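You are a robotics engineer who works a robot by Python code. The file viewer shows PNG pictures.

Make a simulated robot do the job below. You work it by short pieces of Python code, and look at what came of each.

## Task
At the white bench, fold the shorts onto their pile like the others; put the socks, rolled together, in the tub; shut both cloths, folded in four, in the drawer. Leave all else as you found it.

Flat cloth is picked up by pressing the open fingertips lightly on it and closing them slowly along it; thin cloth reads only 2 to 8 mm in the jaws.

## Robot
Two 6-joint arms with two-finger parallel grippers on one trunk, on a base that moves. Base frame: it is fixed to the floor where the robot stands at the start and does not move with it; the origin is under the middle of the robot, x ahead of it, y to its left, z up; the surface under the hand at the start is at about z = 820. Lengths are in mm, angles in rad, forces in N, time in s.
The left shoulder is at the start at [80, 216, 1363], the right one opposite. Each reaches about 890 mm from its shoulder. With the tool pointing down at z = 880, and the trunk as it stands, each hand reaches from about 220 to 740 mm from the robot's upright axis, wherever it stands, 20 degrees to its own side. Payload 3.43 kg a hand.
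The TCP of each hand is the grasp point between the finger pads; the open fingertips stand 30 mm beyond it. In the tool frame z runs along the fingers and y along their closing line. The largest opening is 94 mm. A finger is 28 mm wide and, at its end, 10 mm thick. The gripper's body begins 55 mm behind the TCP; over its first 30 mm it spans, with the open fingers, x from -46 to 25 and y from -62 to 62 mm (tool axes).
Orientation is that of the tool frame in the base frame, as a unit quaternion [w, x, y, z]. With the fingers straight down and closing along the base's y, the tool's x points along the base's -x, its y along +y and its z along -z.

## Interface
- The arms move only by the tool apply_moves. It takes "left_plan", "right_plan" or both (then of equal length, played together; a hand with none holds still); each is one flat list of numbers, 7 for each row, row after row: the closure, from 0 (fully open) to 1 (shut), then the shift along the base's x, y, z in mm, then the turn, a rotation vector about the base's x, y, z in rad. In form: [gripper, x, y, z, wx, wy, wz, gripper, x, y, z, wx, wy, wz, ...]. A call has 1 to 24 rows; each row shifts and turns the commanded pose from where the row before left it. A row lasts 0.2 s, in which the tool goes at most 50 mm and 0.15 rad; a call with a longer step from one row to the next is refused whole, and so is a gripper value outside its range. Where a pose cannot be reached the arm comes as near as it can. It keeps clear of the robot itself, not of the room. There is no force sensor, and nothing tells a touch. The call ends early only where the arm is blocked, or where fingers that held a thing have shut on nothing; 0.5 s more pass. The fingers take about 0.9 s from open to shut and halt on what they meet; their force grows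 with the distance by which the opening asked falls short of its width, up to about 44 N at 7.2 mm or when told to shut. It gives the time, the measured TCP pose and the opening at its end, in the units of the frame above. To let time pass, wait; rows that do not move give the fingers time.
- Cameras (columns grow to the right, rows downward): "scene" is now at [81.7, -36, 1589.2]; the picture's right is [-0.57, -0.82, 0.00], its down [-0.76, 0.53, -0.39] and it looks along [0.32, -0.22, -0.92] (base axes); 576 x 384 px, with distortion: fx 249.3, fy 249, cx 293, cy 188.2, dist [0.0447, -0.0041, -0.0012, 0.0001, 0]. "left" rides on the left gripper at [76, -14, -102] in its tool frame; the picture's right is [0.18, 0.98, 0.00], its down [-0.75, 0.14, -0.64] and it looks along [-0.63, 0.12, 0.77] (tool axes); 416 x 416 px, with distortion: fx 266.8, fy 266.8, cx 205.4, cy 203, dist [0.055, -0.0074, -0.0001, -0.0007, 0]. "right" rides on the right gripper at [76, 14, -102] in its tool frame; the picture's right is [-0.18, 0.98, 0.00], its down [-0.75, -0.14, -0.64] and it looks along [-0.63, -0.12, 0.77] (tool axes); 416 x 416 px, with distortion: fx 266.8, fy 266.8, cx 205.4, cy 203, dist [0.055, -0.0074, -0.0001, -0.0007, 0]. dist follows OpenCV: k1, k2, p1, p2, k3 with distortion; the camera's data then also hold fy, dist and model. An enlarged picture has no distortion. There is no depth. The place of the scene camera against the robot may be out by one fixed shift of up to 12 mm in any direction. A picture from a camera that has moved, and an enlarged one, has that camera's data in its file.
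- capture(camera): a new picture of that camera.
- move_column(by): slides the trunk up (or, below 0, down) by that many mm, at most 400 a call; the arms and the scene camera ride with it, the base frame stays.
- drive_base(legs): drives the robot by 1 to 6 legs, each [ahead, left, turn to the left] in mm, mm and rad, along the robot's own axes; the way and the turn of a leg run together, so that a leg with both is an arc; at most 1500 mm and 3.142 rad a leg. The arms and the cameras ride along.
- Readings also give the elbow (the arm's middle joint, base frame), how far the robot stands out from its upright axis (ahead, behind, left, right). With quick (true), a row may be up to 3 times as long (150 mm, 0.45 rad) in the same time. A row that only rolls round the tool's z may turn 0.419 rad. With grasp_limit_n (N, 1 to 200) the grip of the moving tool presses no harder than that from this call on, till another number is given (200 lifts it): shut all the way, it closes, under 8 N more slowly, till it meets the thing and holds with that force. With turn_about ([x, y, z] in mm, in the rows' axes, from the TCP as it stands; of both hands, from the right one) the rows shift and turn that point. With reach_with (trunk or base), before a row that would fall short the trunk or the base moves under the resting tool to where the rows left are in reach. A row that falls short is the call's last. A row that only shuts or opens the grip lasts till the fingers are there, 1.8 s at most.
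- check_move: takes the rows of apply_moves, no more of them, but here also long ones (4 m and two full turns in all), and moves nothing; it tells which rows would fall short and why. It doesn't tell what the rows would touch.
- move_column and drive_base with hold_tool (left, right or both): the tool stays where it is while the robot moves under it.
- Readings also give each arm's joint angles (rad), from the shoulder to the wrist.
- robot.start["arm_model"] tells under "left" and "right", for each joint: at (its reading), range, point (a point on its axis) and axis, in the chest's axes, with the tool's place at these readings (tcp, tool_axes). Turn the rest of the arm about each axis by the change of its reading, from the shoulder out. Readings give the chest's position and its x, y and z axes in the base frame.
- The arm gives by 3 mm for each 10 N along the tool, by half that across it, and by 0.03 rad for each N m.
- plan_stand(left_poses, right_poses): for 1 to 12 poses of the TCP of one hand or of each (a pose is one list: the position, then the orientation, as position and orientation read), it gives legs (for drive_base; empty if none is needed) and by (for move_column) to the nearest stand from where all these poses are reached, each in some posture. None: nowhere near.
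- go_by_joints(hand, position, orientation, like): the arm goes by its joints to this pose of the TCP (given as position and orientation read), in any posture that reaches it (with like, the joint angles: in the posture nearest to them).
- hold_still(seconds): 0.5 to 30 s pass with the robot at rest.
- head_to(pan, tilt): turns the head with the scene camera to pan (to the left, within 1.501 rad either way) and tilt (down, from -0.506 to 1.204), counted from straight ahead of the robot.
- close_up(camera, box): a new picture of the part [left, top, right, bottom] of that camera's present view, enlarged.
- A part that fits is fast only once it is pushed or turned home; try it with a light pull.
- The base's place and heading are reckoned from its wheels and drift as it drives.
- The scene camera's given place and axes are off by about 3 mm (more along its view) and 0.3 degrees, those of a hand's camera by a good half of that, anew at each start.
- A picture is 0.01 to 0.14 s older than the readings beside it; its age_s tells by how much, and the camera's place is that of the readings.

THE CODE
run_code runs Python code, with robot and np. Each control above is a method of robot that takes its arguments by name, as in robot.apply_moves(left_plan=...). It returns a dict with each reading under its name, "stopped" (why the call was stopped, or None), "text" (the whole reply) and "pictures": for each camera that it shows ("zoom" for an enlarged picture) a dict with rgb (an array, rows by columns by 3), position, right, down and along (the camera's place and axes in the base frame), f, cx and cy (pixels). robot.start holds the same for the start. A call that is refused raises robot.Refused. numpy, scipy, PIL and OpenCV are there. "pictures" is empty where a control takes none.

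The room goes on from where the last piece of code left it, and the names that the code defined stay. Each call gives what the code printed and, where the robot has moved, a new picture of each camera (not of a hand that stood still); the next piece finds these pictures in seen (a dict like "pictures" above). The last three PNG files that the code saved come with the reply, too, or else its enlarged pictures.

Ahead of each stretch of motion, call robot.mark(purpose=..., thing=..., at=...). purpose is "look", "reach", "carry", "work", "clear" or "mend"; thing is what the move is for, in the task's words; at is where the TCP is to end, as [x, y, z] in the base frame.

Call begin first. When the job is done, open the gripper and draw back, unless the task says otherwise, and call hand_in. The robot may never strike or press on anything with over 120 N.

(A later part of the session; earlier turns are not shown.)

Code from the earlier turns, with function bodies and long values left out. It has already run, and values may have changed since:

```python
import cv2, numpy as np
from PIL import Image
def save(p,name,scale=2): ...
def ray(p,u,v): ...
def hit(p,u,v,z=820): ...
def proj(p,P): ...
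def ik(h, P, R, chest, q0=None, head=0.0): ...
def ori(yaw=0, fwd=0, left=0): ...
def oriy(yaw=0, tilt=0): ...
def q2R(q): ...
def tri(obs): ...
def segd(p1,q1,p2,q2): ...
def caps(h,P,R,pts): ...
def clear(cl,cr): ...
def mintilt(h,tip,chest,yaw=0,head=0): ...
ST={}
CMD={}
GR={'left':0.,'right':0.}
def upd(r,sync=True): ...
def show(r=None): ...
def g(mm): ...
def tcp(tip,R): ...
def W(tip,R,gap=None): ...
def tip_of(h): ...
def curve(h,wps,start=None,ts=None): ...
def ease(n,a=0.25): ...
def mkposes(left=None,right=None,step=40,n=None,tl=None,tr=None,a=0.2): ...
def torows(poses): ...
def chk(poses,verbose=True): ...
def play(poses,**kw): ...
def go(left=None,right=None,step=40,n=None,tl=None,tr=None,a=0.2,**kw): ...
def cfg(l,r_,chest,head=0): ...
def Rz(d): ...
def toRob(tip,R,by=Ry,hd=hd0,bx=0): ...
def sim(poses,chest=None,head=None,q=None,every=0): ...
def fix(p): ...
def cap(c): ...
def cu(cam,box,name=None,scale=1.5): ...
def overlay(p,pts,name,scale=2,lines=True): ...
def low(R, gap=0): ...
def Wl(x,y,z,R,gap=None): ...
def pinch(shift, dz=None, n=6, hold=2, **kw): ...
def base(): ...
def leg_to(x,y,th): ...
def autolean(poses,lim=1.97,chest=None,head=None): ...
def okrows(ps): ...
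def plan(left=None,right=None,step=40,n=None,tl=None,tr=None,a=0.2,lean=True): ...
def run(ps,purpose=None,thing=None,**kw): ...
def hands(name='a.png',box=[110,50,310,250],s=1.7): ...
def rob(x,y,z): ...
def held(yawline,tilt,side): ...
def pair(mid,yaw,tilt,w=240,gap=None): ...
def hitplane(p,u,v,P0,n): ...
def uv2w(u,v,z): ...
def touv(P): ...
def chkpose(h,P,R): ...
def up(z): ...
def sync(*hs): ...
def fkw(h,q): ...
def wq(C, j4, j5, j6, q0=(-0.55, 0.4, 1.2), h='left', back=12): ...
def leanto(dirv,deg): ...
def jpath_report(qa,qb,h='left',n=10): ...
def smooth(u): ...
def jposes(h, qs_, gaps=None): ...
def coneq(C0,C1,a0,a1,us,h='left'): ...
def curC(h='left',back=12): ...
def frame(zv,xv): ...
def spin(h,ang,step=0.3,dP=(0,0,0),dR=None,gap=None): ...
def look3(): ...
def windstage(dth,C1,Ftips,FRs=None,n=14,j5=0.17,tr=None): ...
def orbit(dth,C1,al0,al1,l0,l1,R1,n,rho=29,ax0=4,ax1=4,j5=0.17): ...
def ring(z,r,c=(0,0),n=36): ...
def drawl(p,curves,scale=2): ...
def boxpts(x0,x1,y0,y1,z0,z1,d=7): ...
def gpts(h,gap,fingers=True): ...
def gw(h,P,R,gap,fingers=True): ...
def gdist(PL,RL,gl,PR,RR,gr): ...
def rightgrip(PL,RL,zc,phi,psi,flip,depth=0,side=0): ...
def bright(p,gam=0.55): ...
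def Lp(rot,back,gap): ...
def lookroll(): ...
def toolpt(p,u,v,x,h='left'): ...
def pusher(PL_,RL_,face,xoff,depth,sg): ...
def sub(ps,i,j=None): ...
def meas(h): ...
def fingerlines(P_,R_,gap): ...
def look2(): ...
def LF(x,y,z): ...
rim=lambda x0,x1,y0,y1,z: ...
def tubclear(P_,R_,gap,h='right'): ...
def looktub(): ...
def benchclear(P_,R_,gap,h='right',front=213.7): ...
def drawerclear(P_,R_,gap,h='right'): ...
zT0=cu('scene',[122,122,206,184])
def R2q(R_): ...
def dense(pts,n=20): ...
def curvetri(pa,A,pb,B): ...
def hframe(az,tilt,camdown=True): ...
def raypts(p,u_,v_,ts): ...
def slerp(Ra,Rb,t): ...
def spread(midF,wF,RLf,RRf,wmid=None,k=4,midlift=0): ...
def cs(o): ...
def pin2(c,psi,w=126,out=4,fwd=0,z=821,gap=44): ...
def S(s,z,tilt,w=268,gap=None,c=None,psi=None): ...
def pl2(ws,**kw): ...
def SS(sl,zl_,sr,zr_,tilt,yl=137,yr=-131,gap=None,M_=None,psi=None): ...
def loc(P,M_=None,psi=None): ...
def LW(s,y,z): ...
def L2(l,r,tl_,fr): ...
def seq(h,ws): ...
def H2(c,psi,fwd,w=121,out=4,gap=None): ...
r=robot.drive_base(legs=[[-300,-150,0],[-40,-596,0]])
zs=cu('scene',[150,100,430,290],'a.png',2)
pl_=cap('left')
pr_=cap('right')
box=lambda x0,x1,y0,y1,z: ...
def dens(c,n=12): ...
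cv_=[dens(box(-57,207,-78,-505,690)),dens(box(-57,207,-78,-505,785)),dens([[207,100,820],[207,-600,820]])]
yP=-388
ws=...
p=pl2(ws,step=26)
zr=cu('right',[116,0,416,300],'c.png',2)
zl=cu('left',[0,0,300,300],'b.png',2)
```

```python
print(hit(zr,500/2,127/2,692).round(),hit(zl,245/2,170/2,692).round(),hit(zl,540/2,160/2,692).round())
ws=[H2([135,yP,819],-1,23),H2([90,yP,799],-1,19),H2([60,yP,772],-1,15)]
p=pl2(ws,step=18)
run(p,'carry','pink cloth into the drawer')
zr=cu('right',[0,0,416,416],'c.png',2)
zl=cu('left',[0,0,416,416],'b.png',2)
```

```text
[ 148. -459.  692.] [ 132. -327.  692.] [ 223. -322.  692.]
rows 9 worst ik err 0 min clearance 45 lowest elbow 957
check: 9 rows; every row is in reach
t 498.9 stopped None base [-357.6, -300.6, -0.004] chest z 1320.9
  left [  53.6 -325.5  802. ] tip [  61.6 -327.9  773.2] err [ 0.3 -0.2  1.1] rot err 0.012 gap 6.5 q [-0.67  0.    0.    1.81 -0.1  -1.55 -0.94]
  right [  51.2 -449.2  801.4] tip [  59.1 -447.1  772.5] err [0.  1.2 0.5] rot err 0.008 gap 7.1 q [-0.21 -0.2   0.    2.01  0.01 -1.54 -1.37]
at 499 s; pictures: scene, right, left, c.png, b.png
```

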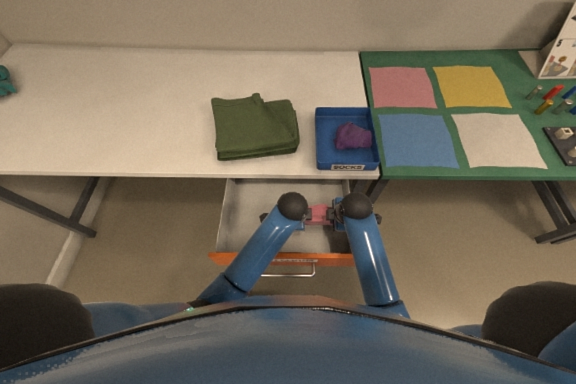

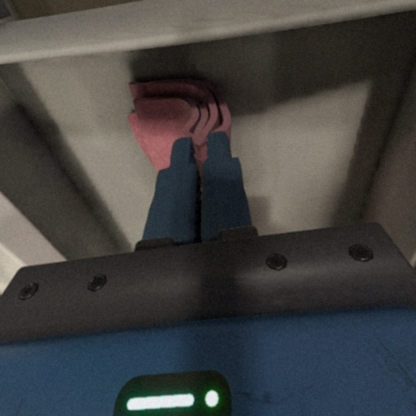

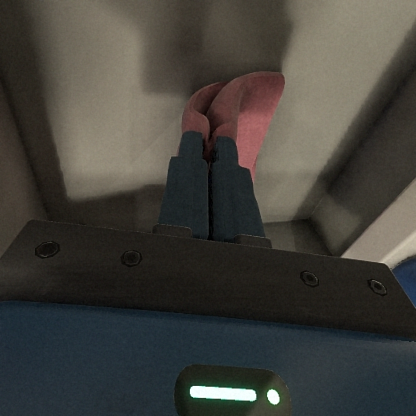

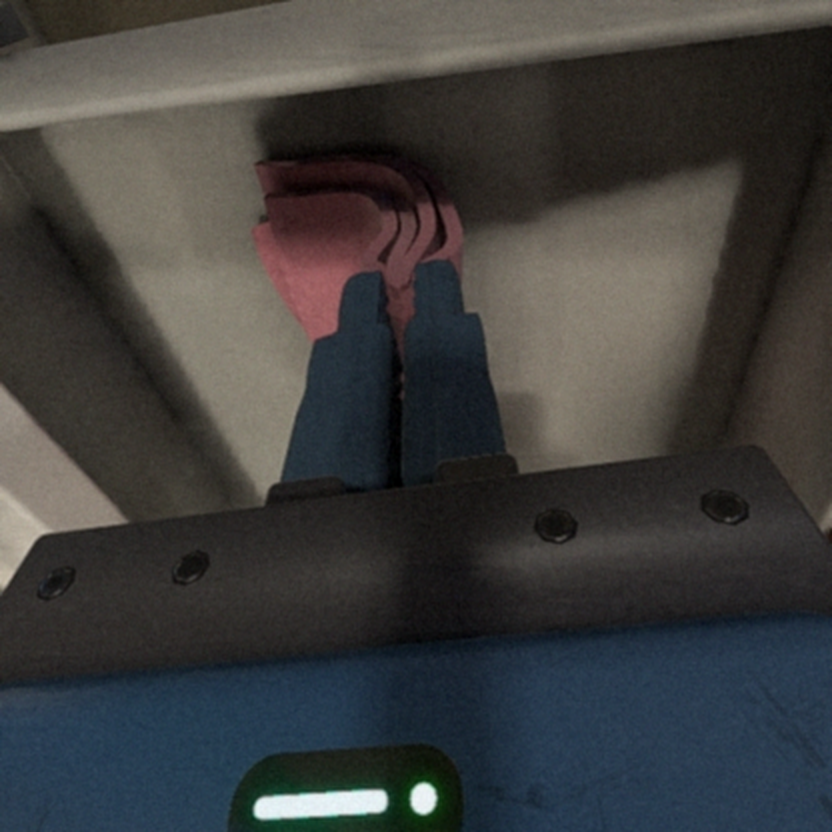

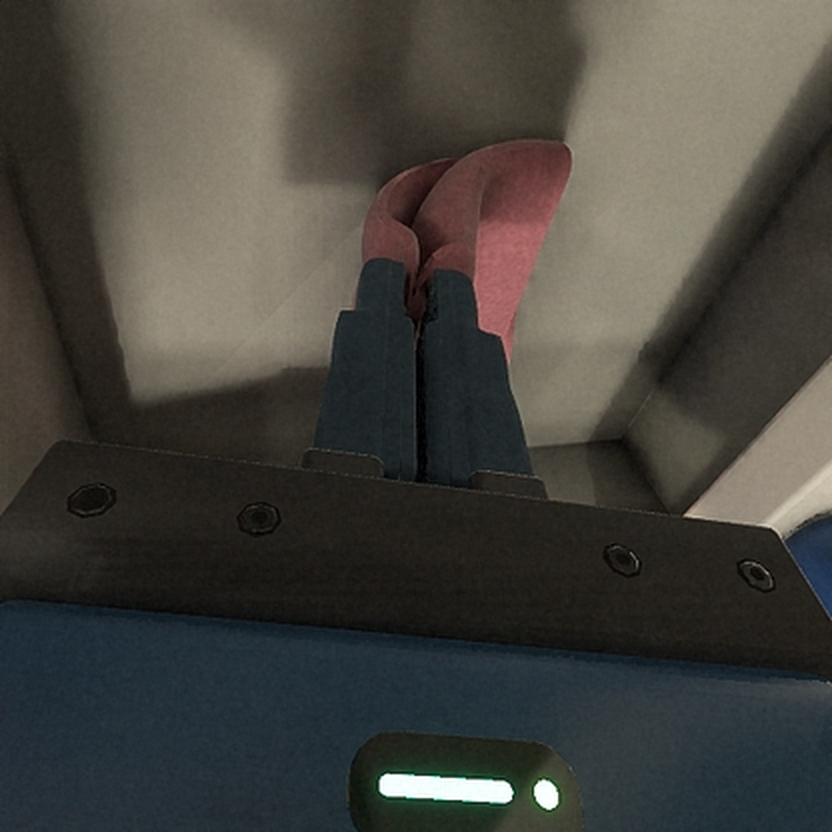

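```python
print(hit(zr,258/2,163/2,692).round(),hit(zr,268/2,197/2,703).round(),hit(zl,570/2,147/2,710).round())
ws=[H2([28,yP,742],-1,9),H2([8,yP,716],-1,2)]
p=pl2(ws,step=18)
run(p,'carry','pink cloth into the drawer')
zr=cu('right',[0,0,416,416],'c.png',2)
zl=cu('left',[0,0,416,416],'b.png',2)
```

```text
[ 140. -464.  692.] [ 134. -454.  703.] [ 133. -303.  710.]
rows 6 worst ik err 0 min clearance 45 lowest elbow 958
check: 6 rows; every row is in reach
t 500.5 stopped None base [-357.6, -300.6, -0.004] chest z 1320.9
  left [   8.4 -325.4  746.9] tip [   9.8 -327.7  717. ] err [ 0.4 -0.   1. ] rot err 0.015 gap 6.3 q [-0.67 -0.    0.    1.67  0.03 -1.58 -0.91]
  right [   5.4 -448.5  746.3] tip [   6.7 -446.4  716.4] err [-0.5  2.1  0.4] rot err 0.01 gap 7.1 q [-0.21 -0.2   0.    1.87  0.06 -1.61 -1.36]
at 500 s; pictures: scene, right, left, c.png, b.png
```

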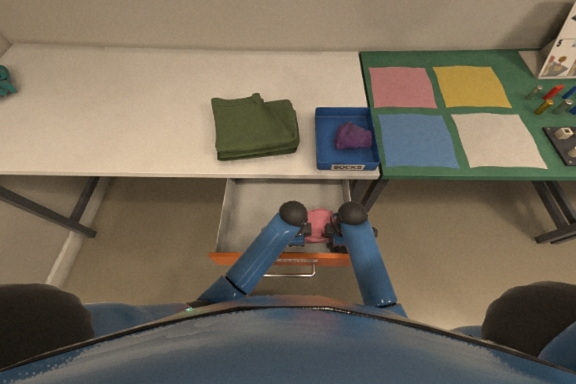

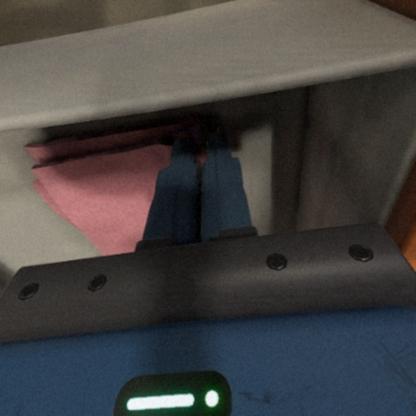

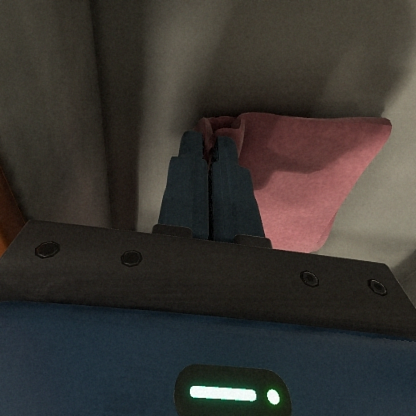

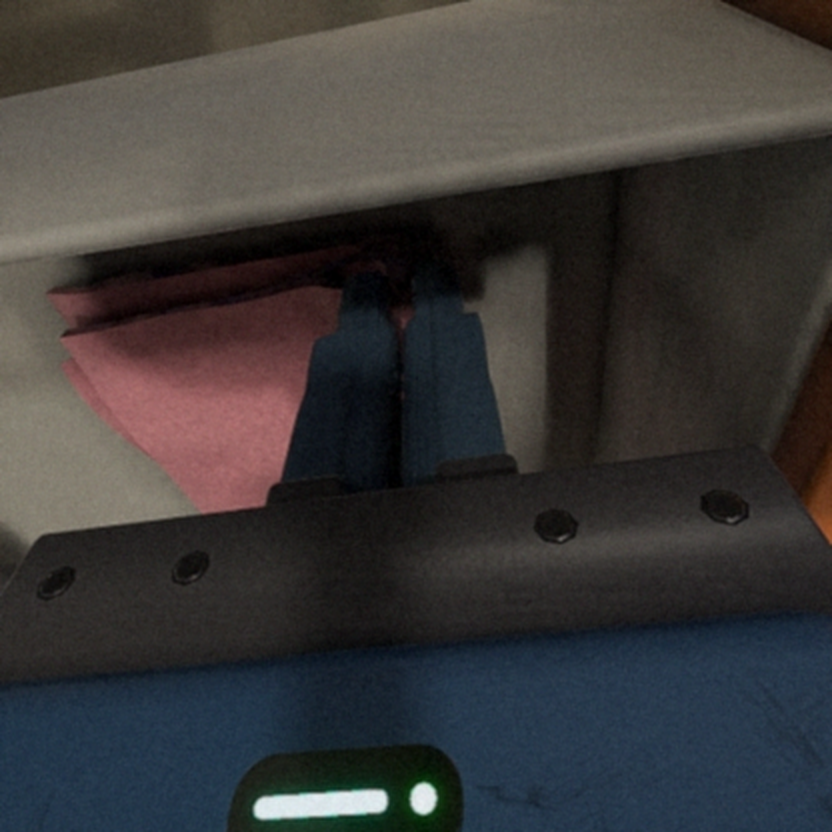

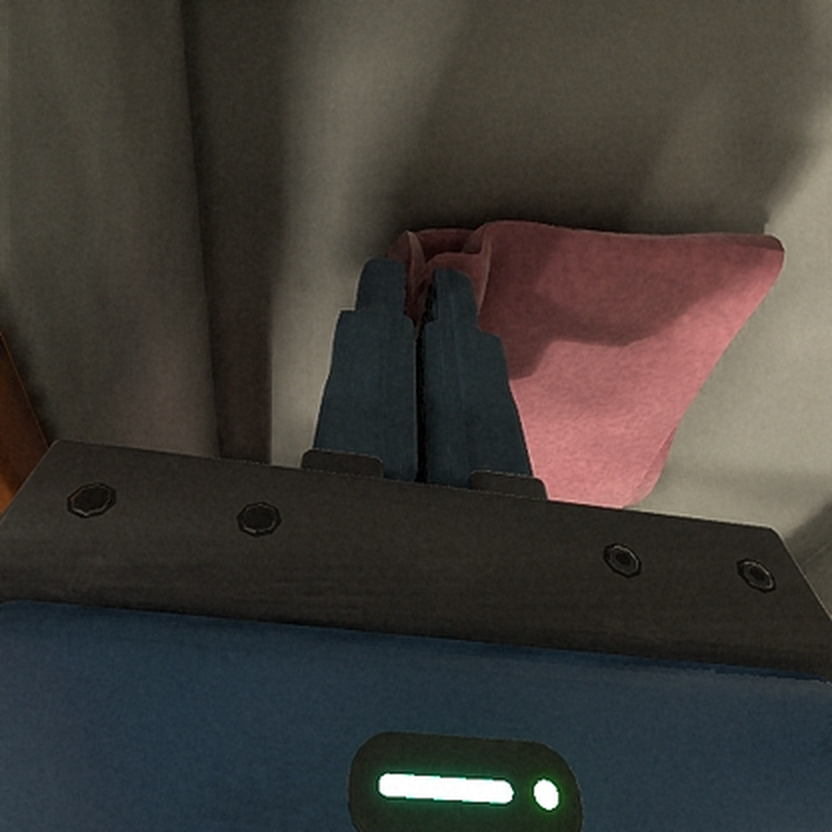

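```python
ws=[H2([6,yP,718],-1,2,gap=16),H2([1,yP,721],-1,1,gap=32),H2([-3,yP,726],-1,0,gap=44),H2([-3,yP,738],-1,0,gap=48)]
p={'left':seq('left',[w[0] for w in ws]),'right':seq('right',[w[1] for w in ws])}
robot.mark(purpose='clear',thing='pink cloth in the drawer',at=[110,-470,1010])
sv=dict(CMD); svg=dict(GR)
for h in p: CMD[h]=p[h][-1][:2]; GR[h]=p[h][-1][2]
ws2=[H2([10,yP,800],-1,6,w=130,gap=48),H2([55,-350,910],0,20,w=260,out=2,gap=48),H2([120,-300,1000],0,32,w=420,out=0,gap=48)]
p2=pl2(ws2,step=45,lean=False)
CMD.update(sv); GR.update(svg)
p={h:p[h]+p2[h] for h in p}
run(p)
zs=cu('scene',[200,160,380,280],'a.png',2)
```

```text
rows 15 worst ik err 0 min clearance 45 lowest elbow 957
check: 15 rows; every row is in reach
t 504.6 stopped None base [-357.6, -300.6, -0.004] chest z 1320.9
  left [ 103.6  -89.9 1025.5] tip [ 119.4  -89.9 1000. ] err [-0.5  0.1  0.1] rot err 0.004 gap 47.7 q [-0.    0.06  0.    2.46 -0.   -1.97 -1.57]
  right [ 104.1 -509.1 1025. ] tip [ 120.  -509.1  999.6] err [-0.   0.9 -0.4] rot err 0.004 gap 48.1 q [-0.04  0.07  0.    2.46 -0.02 -1.96 -1.55]
at 505 s; pictures: scene, right, left, a.png
```

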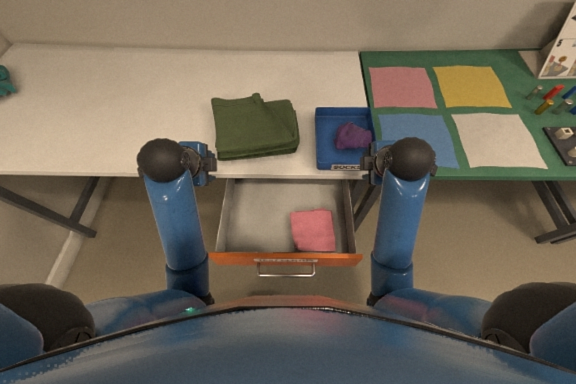

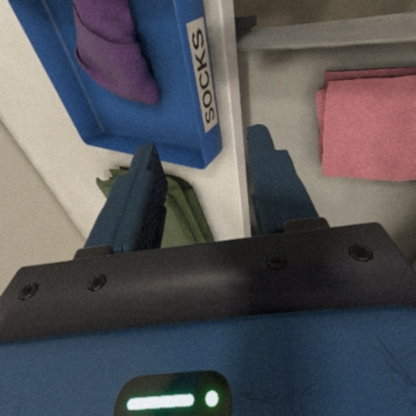

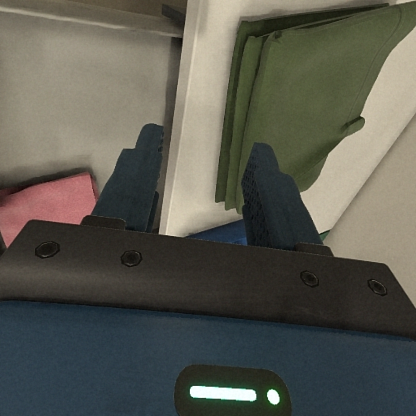

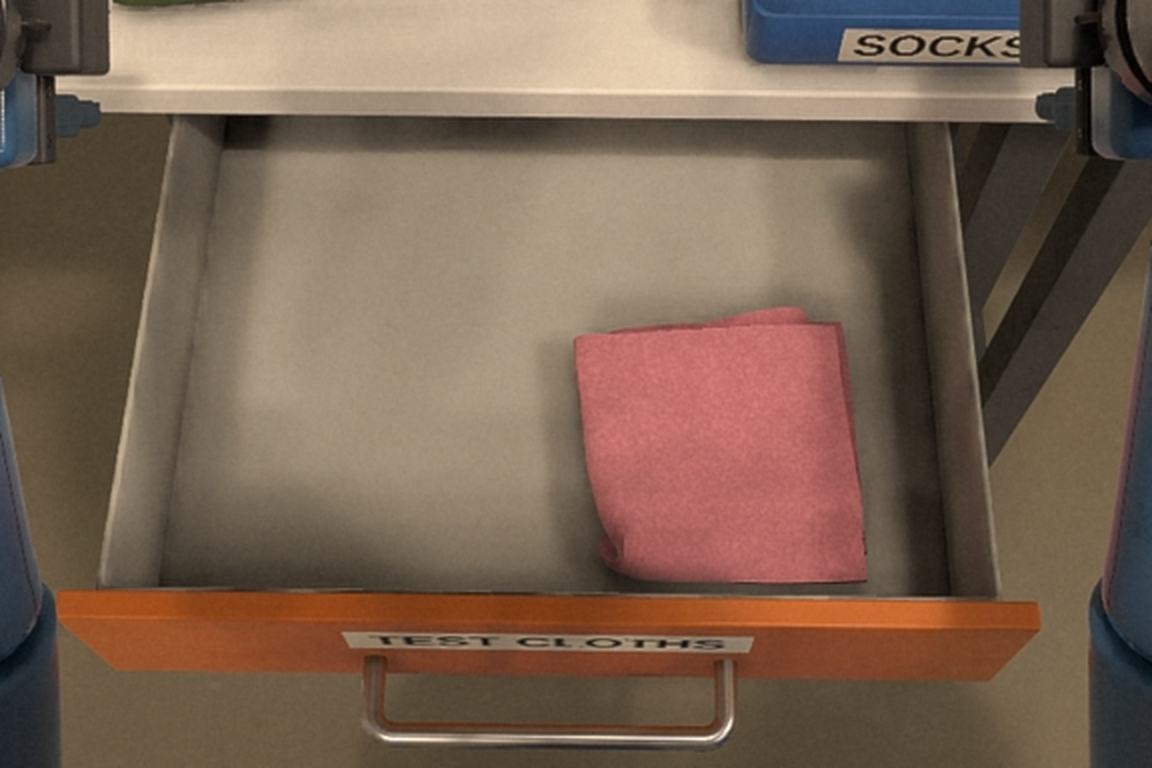

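```python
zr=cu('right',[296,50,416,190],'c.png',2)
z2=cu('scene',[283,200,343,258],'b.png',2)
```

```text
at 505 s; pictures: c.png, b.png
```

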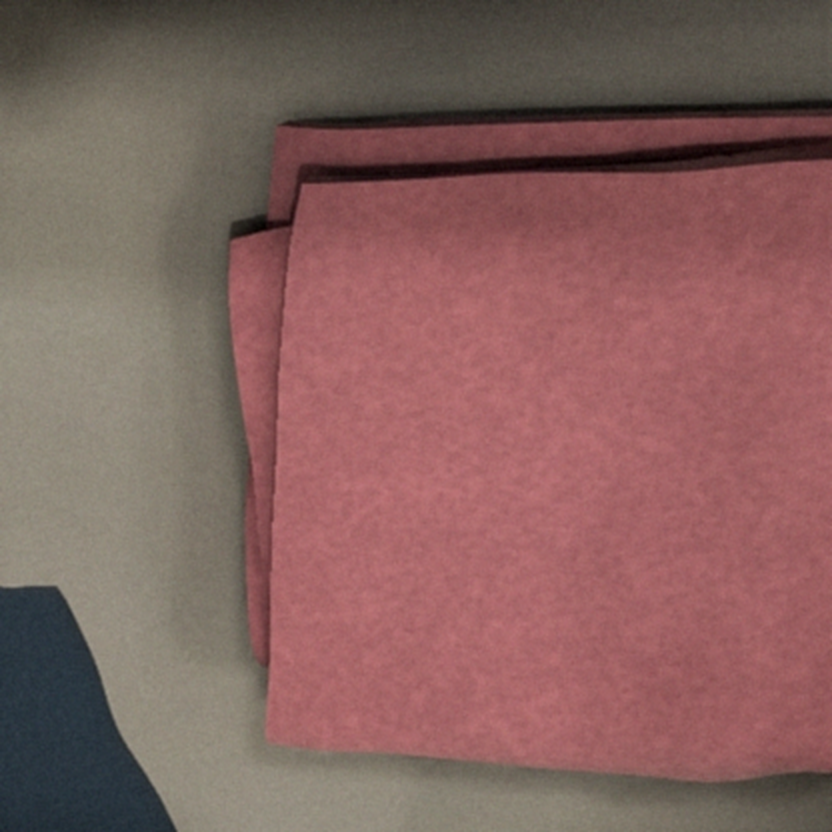

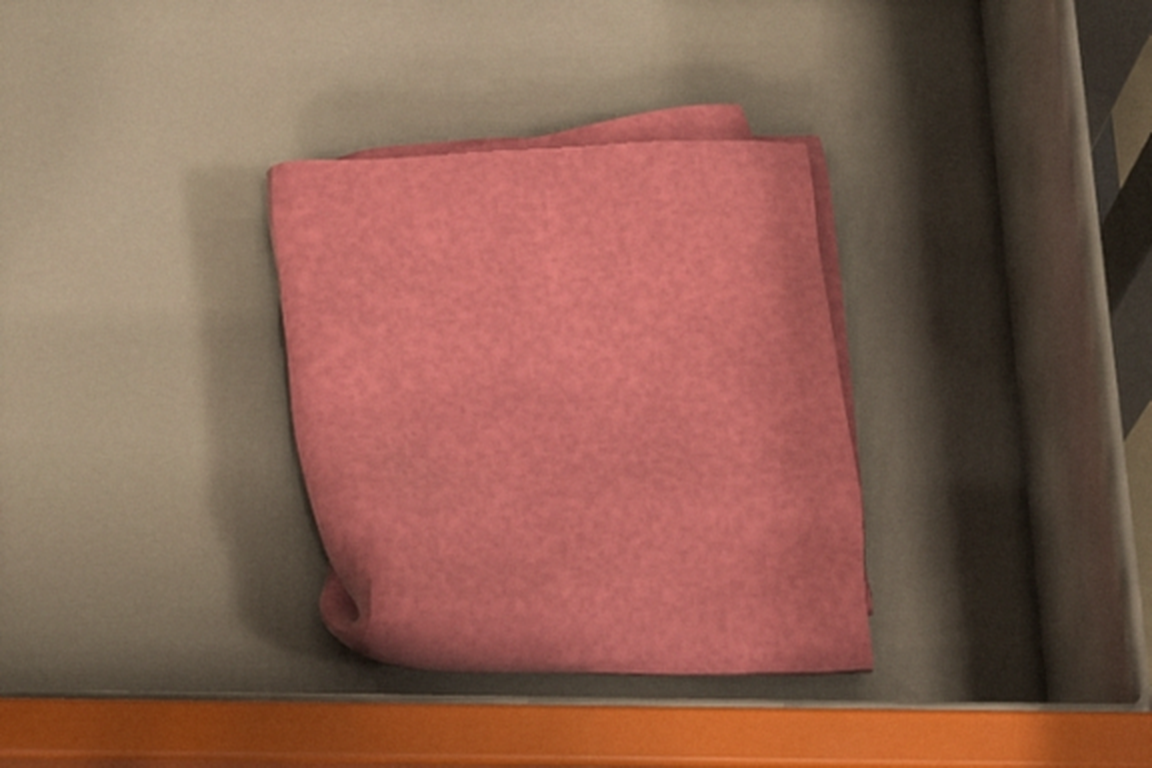

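```python
robot.mark(purpose='reach',thing='teal cloth',at=[460,810,1025])
r=robot.drive_base(legs=[[20,620,0],[310,280,0]]); upd(r); show()
chest=np.array(ST['chest position']); hd=base()[2]
print(ST['stands out'])
```

```text
t 511.6 stopped None base [-27.9, 602.0, -0.014] chest z 1320.9
  left [ 435.9  811.2 1025.1] tip [451.7 810.9 999.6] err [0. 0. 0.] rot err 0.0 gap 47.7 q [ 0.    0.06  0.    2.46 -0.   -1.97 -1.57]
  right [ 431.2  391.8 1024.8] tip [447.1 391.6 999.4] err [0. 0. 0.] rot err 0.0 gap 48.1 q [-0.04  0.07  0.    2.46 -0.02 -1.96 -1.55]
[510.0, 370.0, 380.0, 320.0]
at 512 s; pictures: scene, right, left
```

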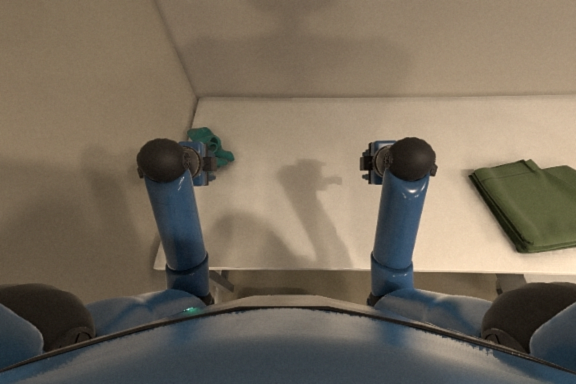

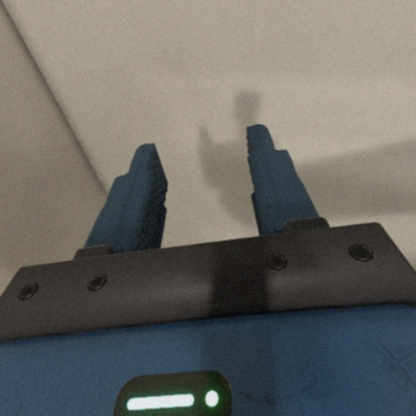

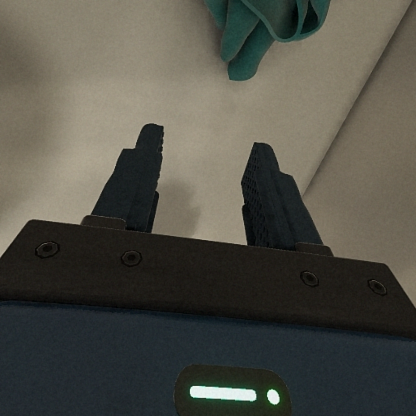

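```python
save(zT0,'a.png',2)
zs=cu('scene',[175,115,250,180],'b.png',2)
zl=cu('left',[190,0,340,150],'c.png',2)
```

```text
at 512 s; pictures: a.png, b.png, c.png
```

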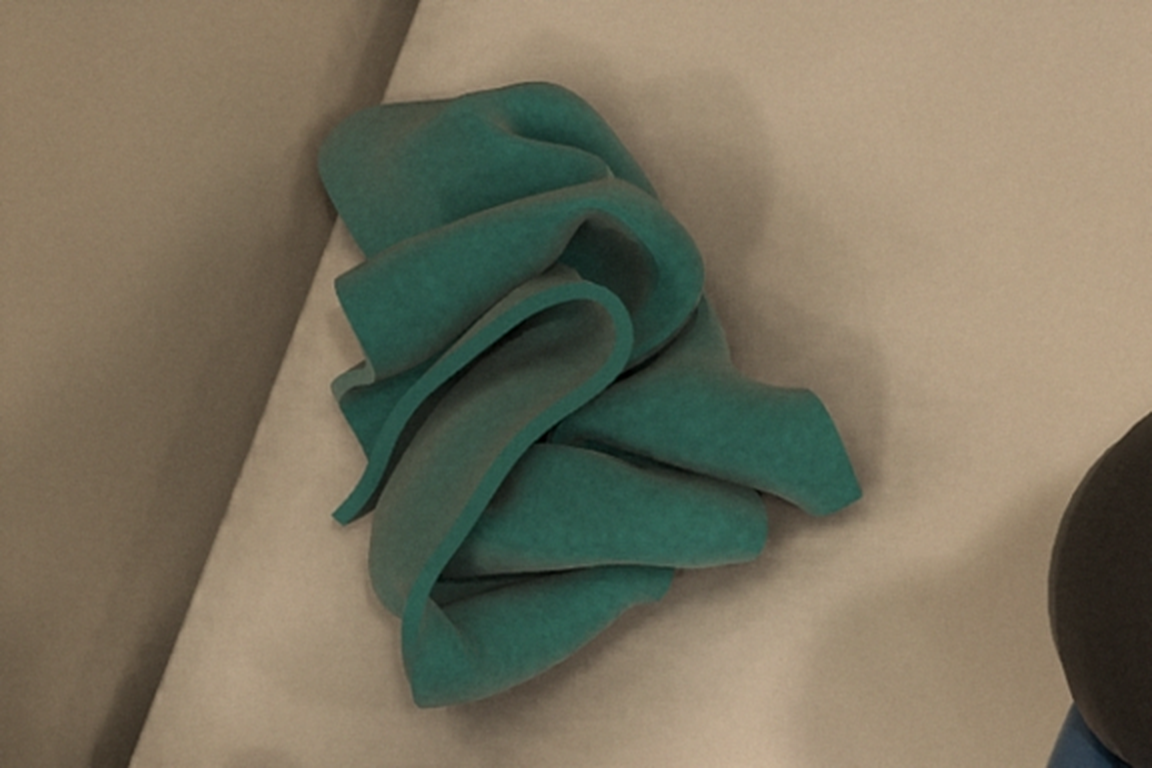

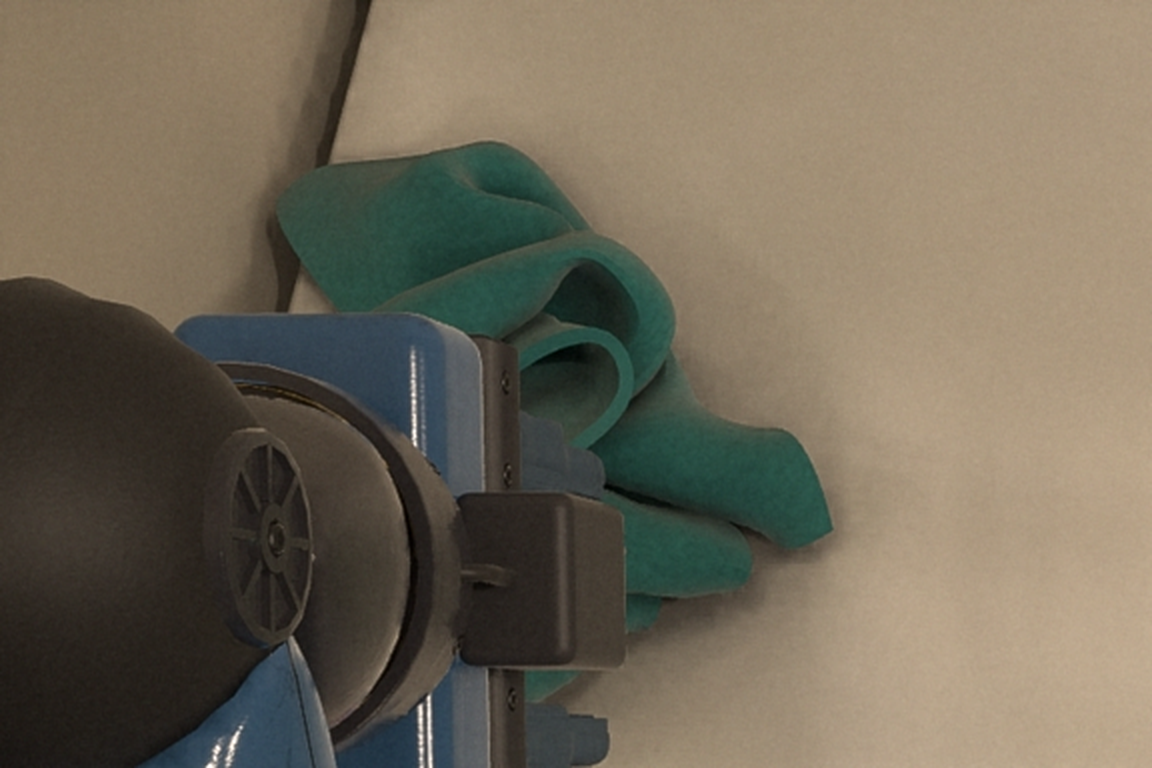

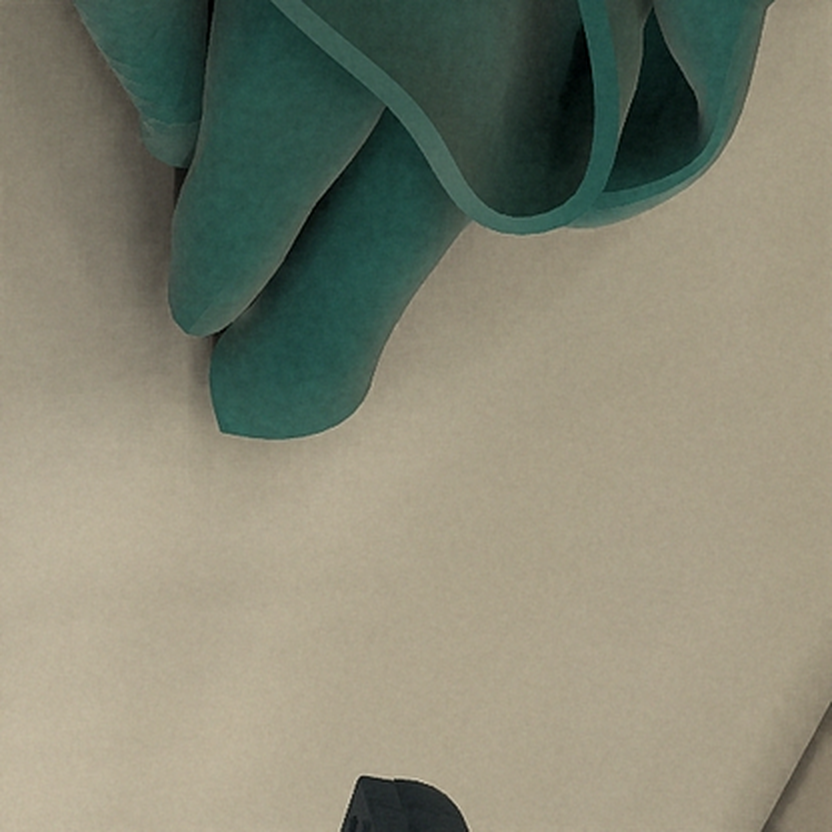

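```python
K,res=tri([(zs,832/2,528/2),(zl,222/2,432/2)]); print('right corner',K.round(1),res, 'old view at that z',hit(zT0,862/2,495/2,K[2]).round(1))
print('top edge now'); cs(curvetri(zs,np.array([(530,355),(575,333),(610,345),(628,385),(605,425),(582,443)])/2,zl,np.array([(280,0),(390,95),(440,165),(480,215),(530,226),(580,205),(603,140),(603,70),(593,0)])/2))
for z in(860,875,890,905): print(z,hit(zT0,338/2,520/2,z).round(),hit(zT0,400/2,420/2,z).round(),hit(zT0,480/2,340/2,z).round())
sc=cap('scene')
print('bench corner',hit(sc,198,97,820).round(),hit(sc,153,268,820).round())
z2=cu('scene',[130,0,260,130],'a.png',2)
z3=cu('scene',[60,200,220,320],'b.png',2)
```

```text
right corner [599.7 793.2 823.1] [0.7753950954490401, 0.7753950954489913] old view at that z [595.3 802.6 823.1]
top edge now
[600. 861. 904.] 0.0
[674. 880. 826.] 0.0
[628. 850. 874.] 0.0
[622. 847. 864.] 0.1
[610. 853. 859.] 0.0
[600. 857. 864.] 0.1
860 [561. 924. 860.] [594. 916. 860.] [622. 902. 860.]
875 [550. 913. 875.] [583. 906. 875.] [610. 891. 875.]
890 [540. 902. 890.] [572. 895. 890.] [598. 881. 890.]
905 [529. 892. 905.] [560. 885. 905.] [586. 871. 905.]
bench corner [928. 976. 820.] [228. 984. 820.]
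at 512 s; pictures: a.png, b.png
```

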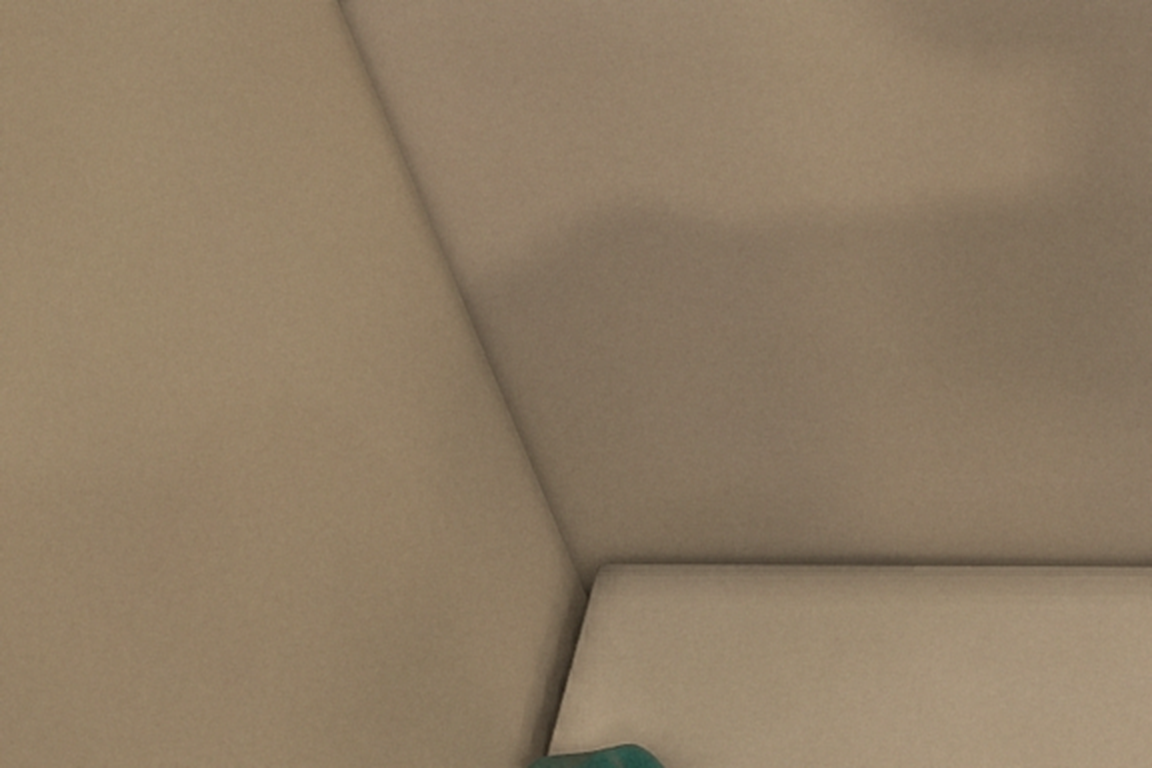

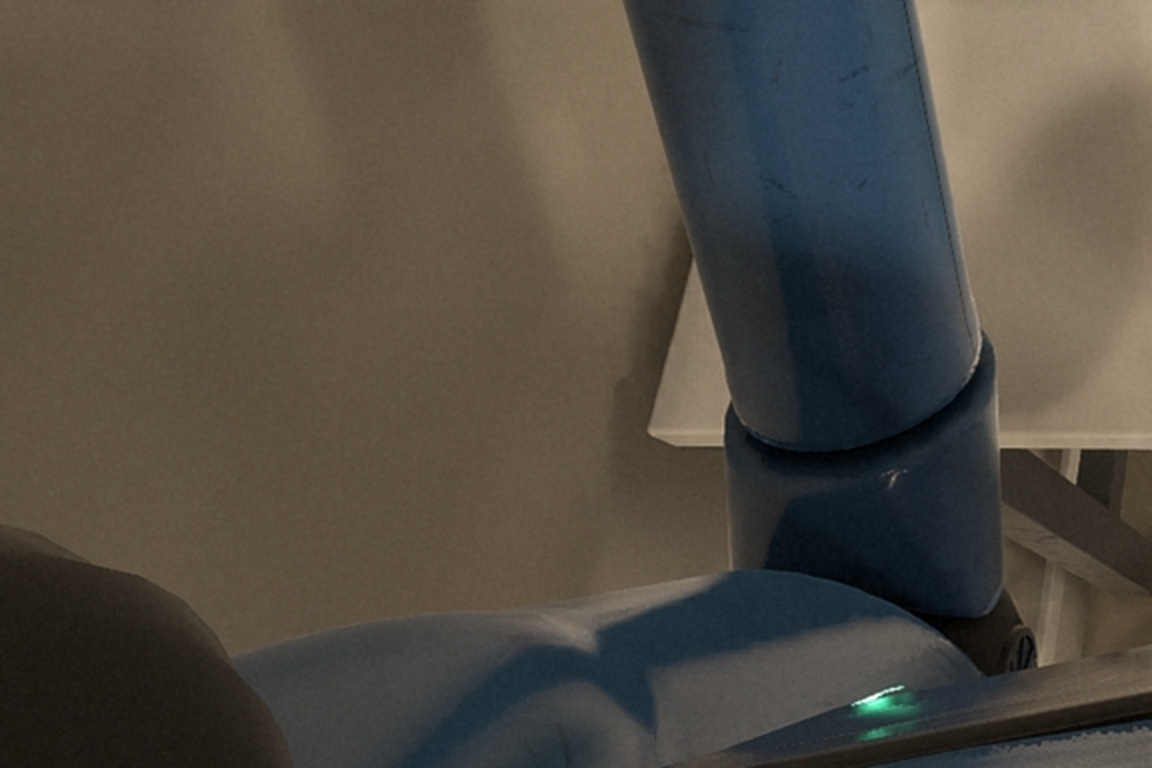

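```python
for u,v in((340,0),(463,300),(585,595)):
    o,r=ray(z2,u/2,v/2); print([(o+r*(x-o[0])/r[0]).round() for x in(930,945)])
print(hit(z2,597/2,566/2,820).round())
Ra=ori(-30,14,12)
p=plan(left=[W([530,878,945],Ra,40)],step=30)
sim(p,every=3); chk(p)
print('max y of gripper',max(gw('left',a[0],a[1],48)[:,1].max() for a in p['left']))
```

```text
[array([ 930.,  988., 1169.]), array([ 945.,  995., 1162.])]
[array([ 930.,  988., 1013.]), array([ 945.,  995., 1004.])]
[array([930., 988., 793.]), array([945., 995., 780.])]
[929. 971. 820.]
left final pose leaned by 3.0
0 [0.0, 0.0] 309 [-0.01  0.07  2.46 -0.01 -1.97 -1.55] [-0.03  0.06  2.46 -0.02 -1.96 -1.55]
3 [0.0, 0.0] 309 [-0.01  0.1   2.38 -0.08 -1.97 -1.38] [-0.03  0.06  2.46 -0.02 -1.96 -1.55]
6 [0.0, 0.0] 310 [-0.01  0.15  2.27 -0.15 -1.95 -1.16] [-0.03  0.06  2.46 -0.02 -1.96 -1.55]
9 [0.0, 0.0] 311 [ 0.01  0.22  2.14 -0.2  -1.97 -0.93] [-0.03  0.06  2.46 -0.02 -1.96 -1.55]
12 [0.0, 0.0] 311 [ 0.03  0.28  2.01 -0.22 -1.96 -0.71] [-0.03  0.06  2.46 -0.02 -1.96 -1.55]
14 [0.0, 0.0] 311 [ 0.04  0.3   1.98 -0.22 -1.97 -0.66] [-0.03  0.06  2.46 -0.02 -1.96 -1.55]
rows 15 worst ik err 0 min clearance 309 lowest elbow 962
check: 15 rows; every row is in reach
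max y of gripper 924.8865345716007
at 512 s; pictures: scene
```

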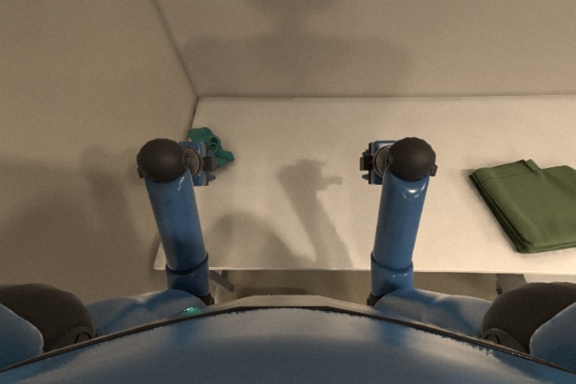

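```python
def camview(h,P,R):
    s=-1 if h=='left' else 1
    rt=np.array([-0.18*s,0.98,0]); dn=np.array([-0.75,-0.14*s,-0.64]); al=np.array([-0.63,-0.12*s,0.77])
    return dict(position=P+R@np.array([76,14*s,-102.]),right=R@rt,down=R@dn,along=R@al,f=266.8,cx=205.4,cy=203)
Ra=ori(-30,16,12)
w=W([545,898,925],Ra,40)
print(proj(camview('left',w[0],w[1]),[[563,912,865],[598,905,865],[622,890,865],[560,912,825]]).round())
p=plan(left=[w],step=30)
print('max y of gripper',max(gw('left',a[0],a[1],48)[:,1].max() for a in p['left']))
run(p,'reach','teal cloth corner')
zs=cu('scene',[175,115,250,180],'b.png',2)
zl=cu('left',[80,0,340,260],'c.png',2)
```

```text
[[207. 115.]
 [211. 150.]
 [204. 174.]
 [192.  86.]]
max y of gripper 945.0428006203272
rows 15 worst ik err 0 min clearance 309 lowest elbow 962
check: 15 rows; every row is in reach
t 515.0 stopped None base [-27.9, 602.0, -0.014] chest z 1320.9
  left [536.1 891.6 953.4] tip [544.3 897.7 925.2] err [-0.7 -0.2  0.2] rot err 0.003 gap 41.6 q [ 0.09  0.32  0.    1.88 -0.19 -1.9  -0.69]
  right [ 430.7  391.3 1024.9] tip [446.6 391.1 999.5] err [-0.5 -0.5  0.1] rot err 0.0 gap 48.1 q [-0.04  0.07  0.    2.46 -0.02 -1.96 -1.55]
at 515 s; pictures: scene, left, b.png, c.png
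```

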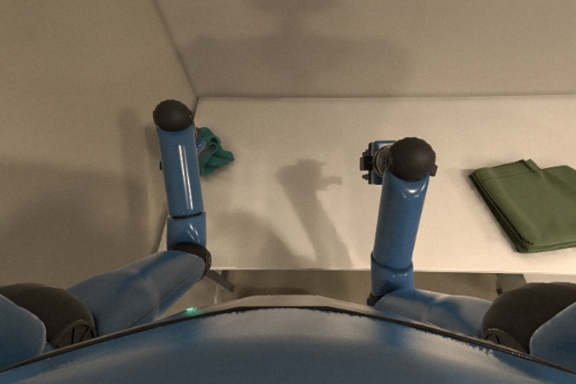

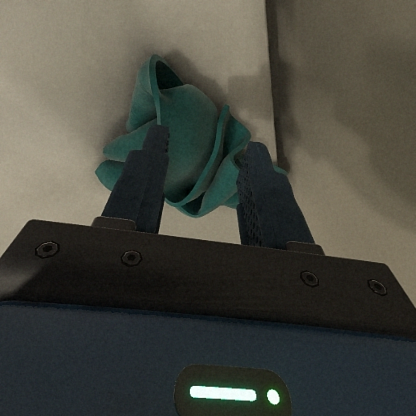

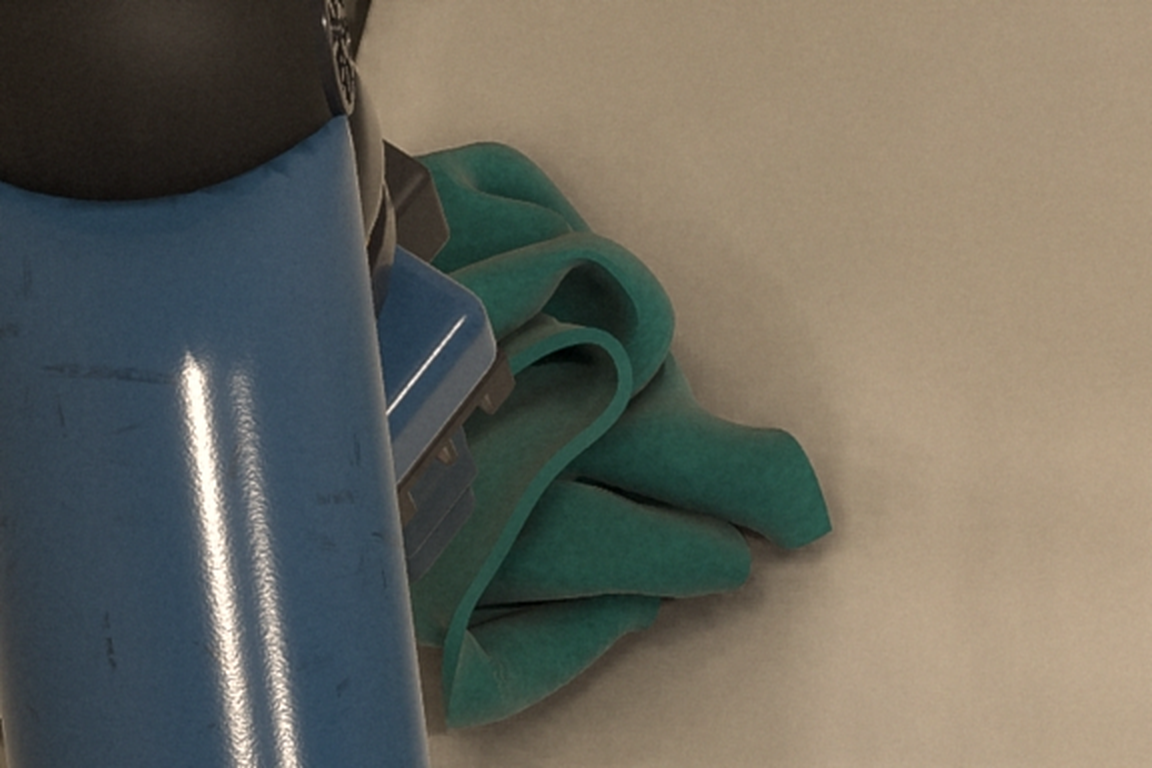

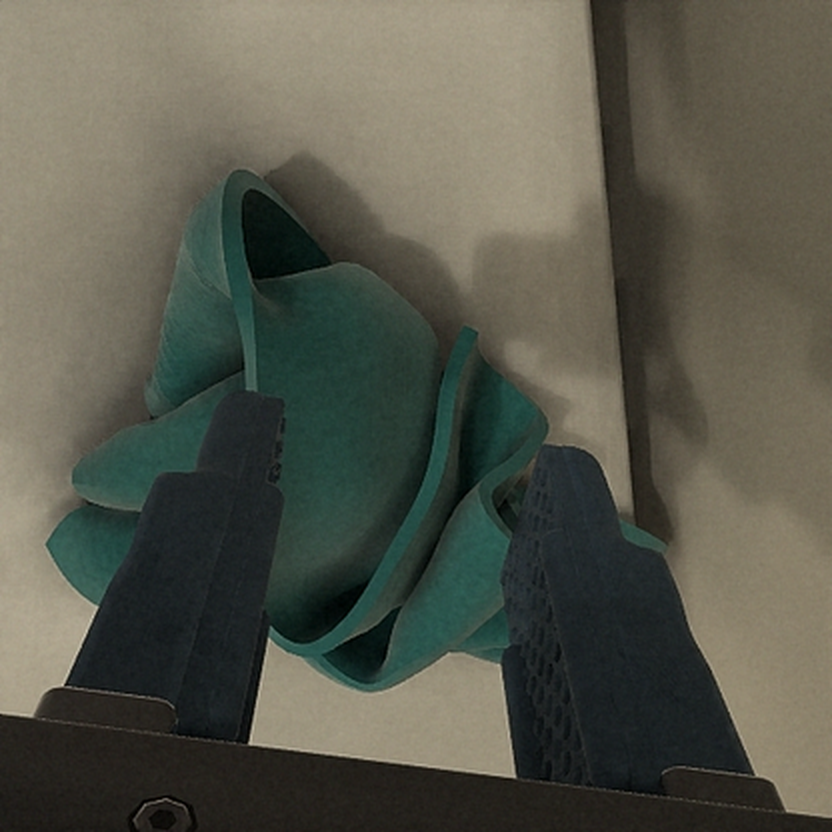

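```python
K,res=tri([(zs,832/2,528/2),(zl,47/2,545/2)]); print(K.round(1),res, (K-hit(zT0,862/2,495/2,K[2])).round(1))
K2,res=tri([(zs,448/2,726/2),(zl,240/2,172/2)]); print(K2.round(1),res,(K2-hit(zT0,415/2,705/2,K2[2])).round(1))
zT=dict(zT0); zT['position']=np.array(zT0['position'])+(K-hit(zT0,862/2,495/2,K[2]))
A,res=tri([(zT,338/2,520/2),(zl,470/2,329/2)]); print('A',A.round(1),res)
print('top edge'); cs(curvetri(zl,np.array([(460,355),(447,395),(438,460),(415,525),(385,580),(340,635)])/2,zT,np.array([(338,520),(365,490),(385,445),(410,405),(450,362),(500,320),(545,292),(590,288)])/2))
print('side edge'); cs(curvetri(zl,np.array([(478,345),(490,365),(520,392),(545,420)])/2,zT,np.array([(345,522),(375,480),(362,452),(335,395),(340,378)])/2))
print('ridge',tri([(zT,340/2,283/2),(zl,487/2,490/2)]), tri([(zT,335/2,385/2),(zl,547/2,425/2)]))
zl2=cu('left',[190,80,280,170],'a.png',2)
```

```text
[599.3 792.9 823. ] [0.34150319649386657, 0.34150319649411387] [ 3.9 -9.7  0. ]
[523.8 894.  831.8] [0.30224401397002654, 0.3022440139699446] [  4.2 -11.3   0. ]
A [584.8 933.4 833.1] [0.7642120154961682, 0.7642120154960503]
top edge
[591. 929. 834.] 0.1
[595. 921. 843.] 0.0
[608. 912. 852.] 0.0
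[621. 898. 858.] 0.1
[630. 883. 865.] 0.0
[628. 866. 879.] 0.2
side edge
[601. 937. 821.] 0.0
[612. 939. 819.] 0.1
[622. 945. 823.] 0.0
[632. 949. 829.] 0.0
ridge (array([627.76836786, 923.89421356, 865.97217941]), [11.168575723586514, 11.168575723586194]) (array([633.22274522, 949.38799844, 830.48112845]), [0.07386707845706618, 0.07386707845676511])
at 515 s; pictures: a.png
```

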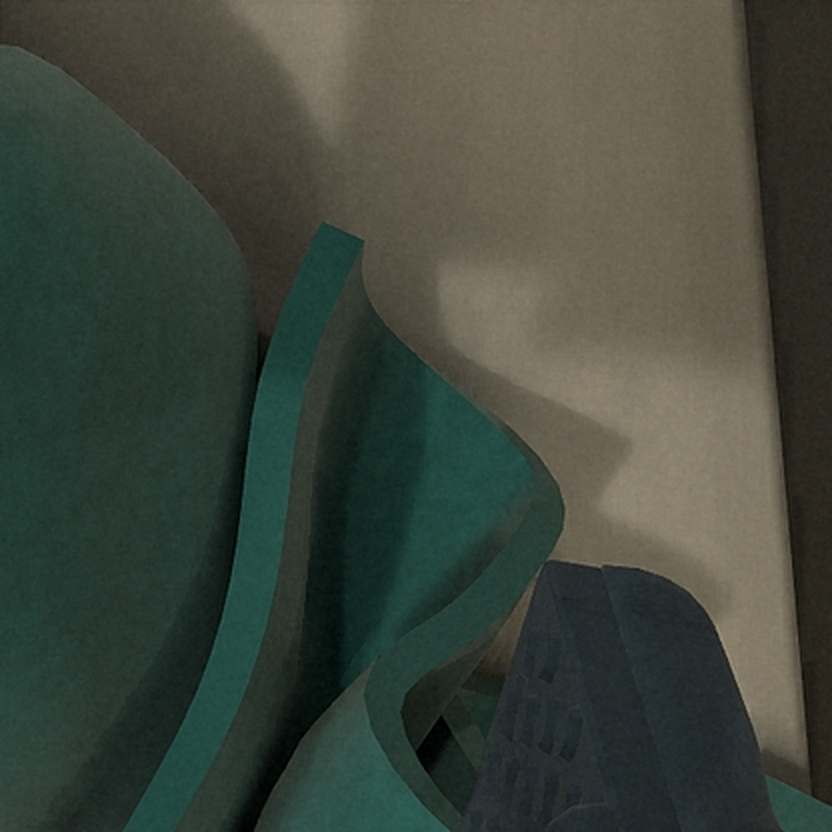

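```python
print('mound'); cs(curvetri(zl,np.array([(440,375),(436,340),(420,315),(400,295),(350,263),(300,270)])/2,zT,np.array([(385,470),(374,505),(368,560),(375,595),(400,615)])/2))
fz=-36; ff=Rz(fz)@np.array([1,0,0.]); fl=Rz(fz)@np.array([0,1,0.])
for P in([591,929,834],[595,921,843],[608,912,852],[621,898,858],[601,937,821],[612,939,820]): print((Rz(-fz)@(np.array(P)-A)).round(1))
for u,v in((440,375),(436,340),(420,315),(400,295)): print('mound@832',(Rz(-fz)@(hit(zl,u/2,v/2,832)-A)).round(1))
def RA(lean,roll=0): return Rz(fz)@ori(0,lean,roll)
for lean,roll in((35,0),(35,6)):
    R=RA(lean,roll); w=Wl(*(A+ff*16+fl*4)[:2],822,R,20); print(gw('left',w[0],w[1],20)[:,1].max(),gw('left',w[0],w[1],20)[:,2].min()); cfg(w,None,chest,hd)
    q,e,pts=ik('left',w[0],w[1],chest,head=hd); print(np.round(pts[5]),np.round(pts[3]))
```

```text
mound
[592. 921. 838.] 0.0
[584. 924. 833.] 0.1
[575. 922. 833.] 0.0
[566. 918. 835.] 0.0
[554. 910. 831.] 0.1
[542. 897. 847.] 0.5
[7.6 0.1 0.9]
[15.6 -4.1  9.9]
[31.4 -3.7 18.9]
[50.1 -7.4 24.9]
[ 11.   12.4 -12.1]
[ 18.7  20.5 -13.1]
mound@832 [16.2 -2.4 -1.1]
mound@832 [ 5.9 -7.5 -1.1]
mound@832 [ -0.5 -14.6  -1.1]
mound@832 [ -5.  -22.   -1.1]
1060.697682093417 822.0
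left 0.0 [ 0.42  0.34  1.44  0.52 -1.45 -1.01] clear 
[ 491. 1007. 1023.] [199. 881. 993.]
1043.5311431407065 820.5278528695059
left 0.0 [ 0.39  0.29  1.52  0.46 -1.38 -1.  ] clear 
[ 478.  988. 1022.] [183. 870. 984.]
at 515 s; pictures: none, as the robot has not moved
```

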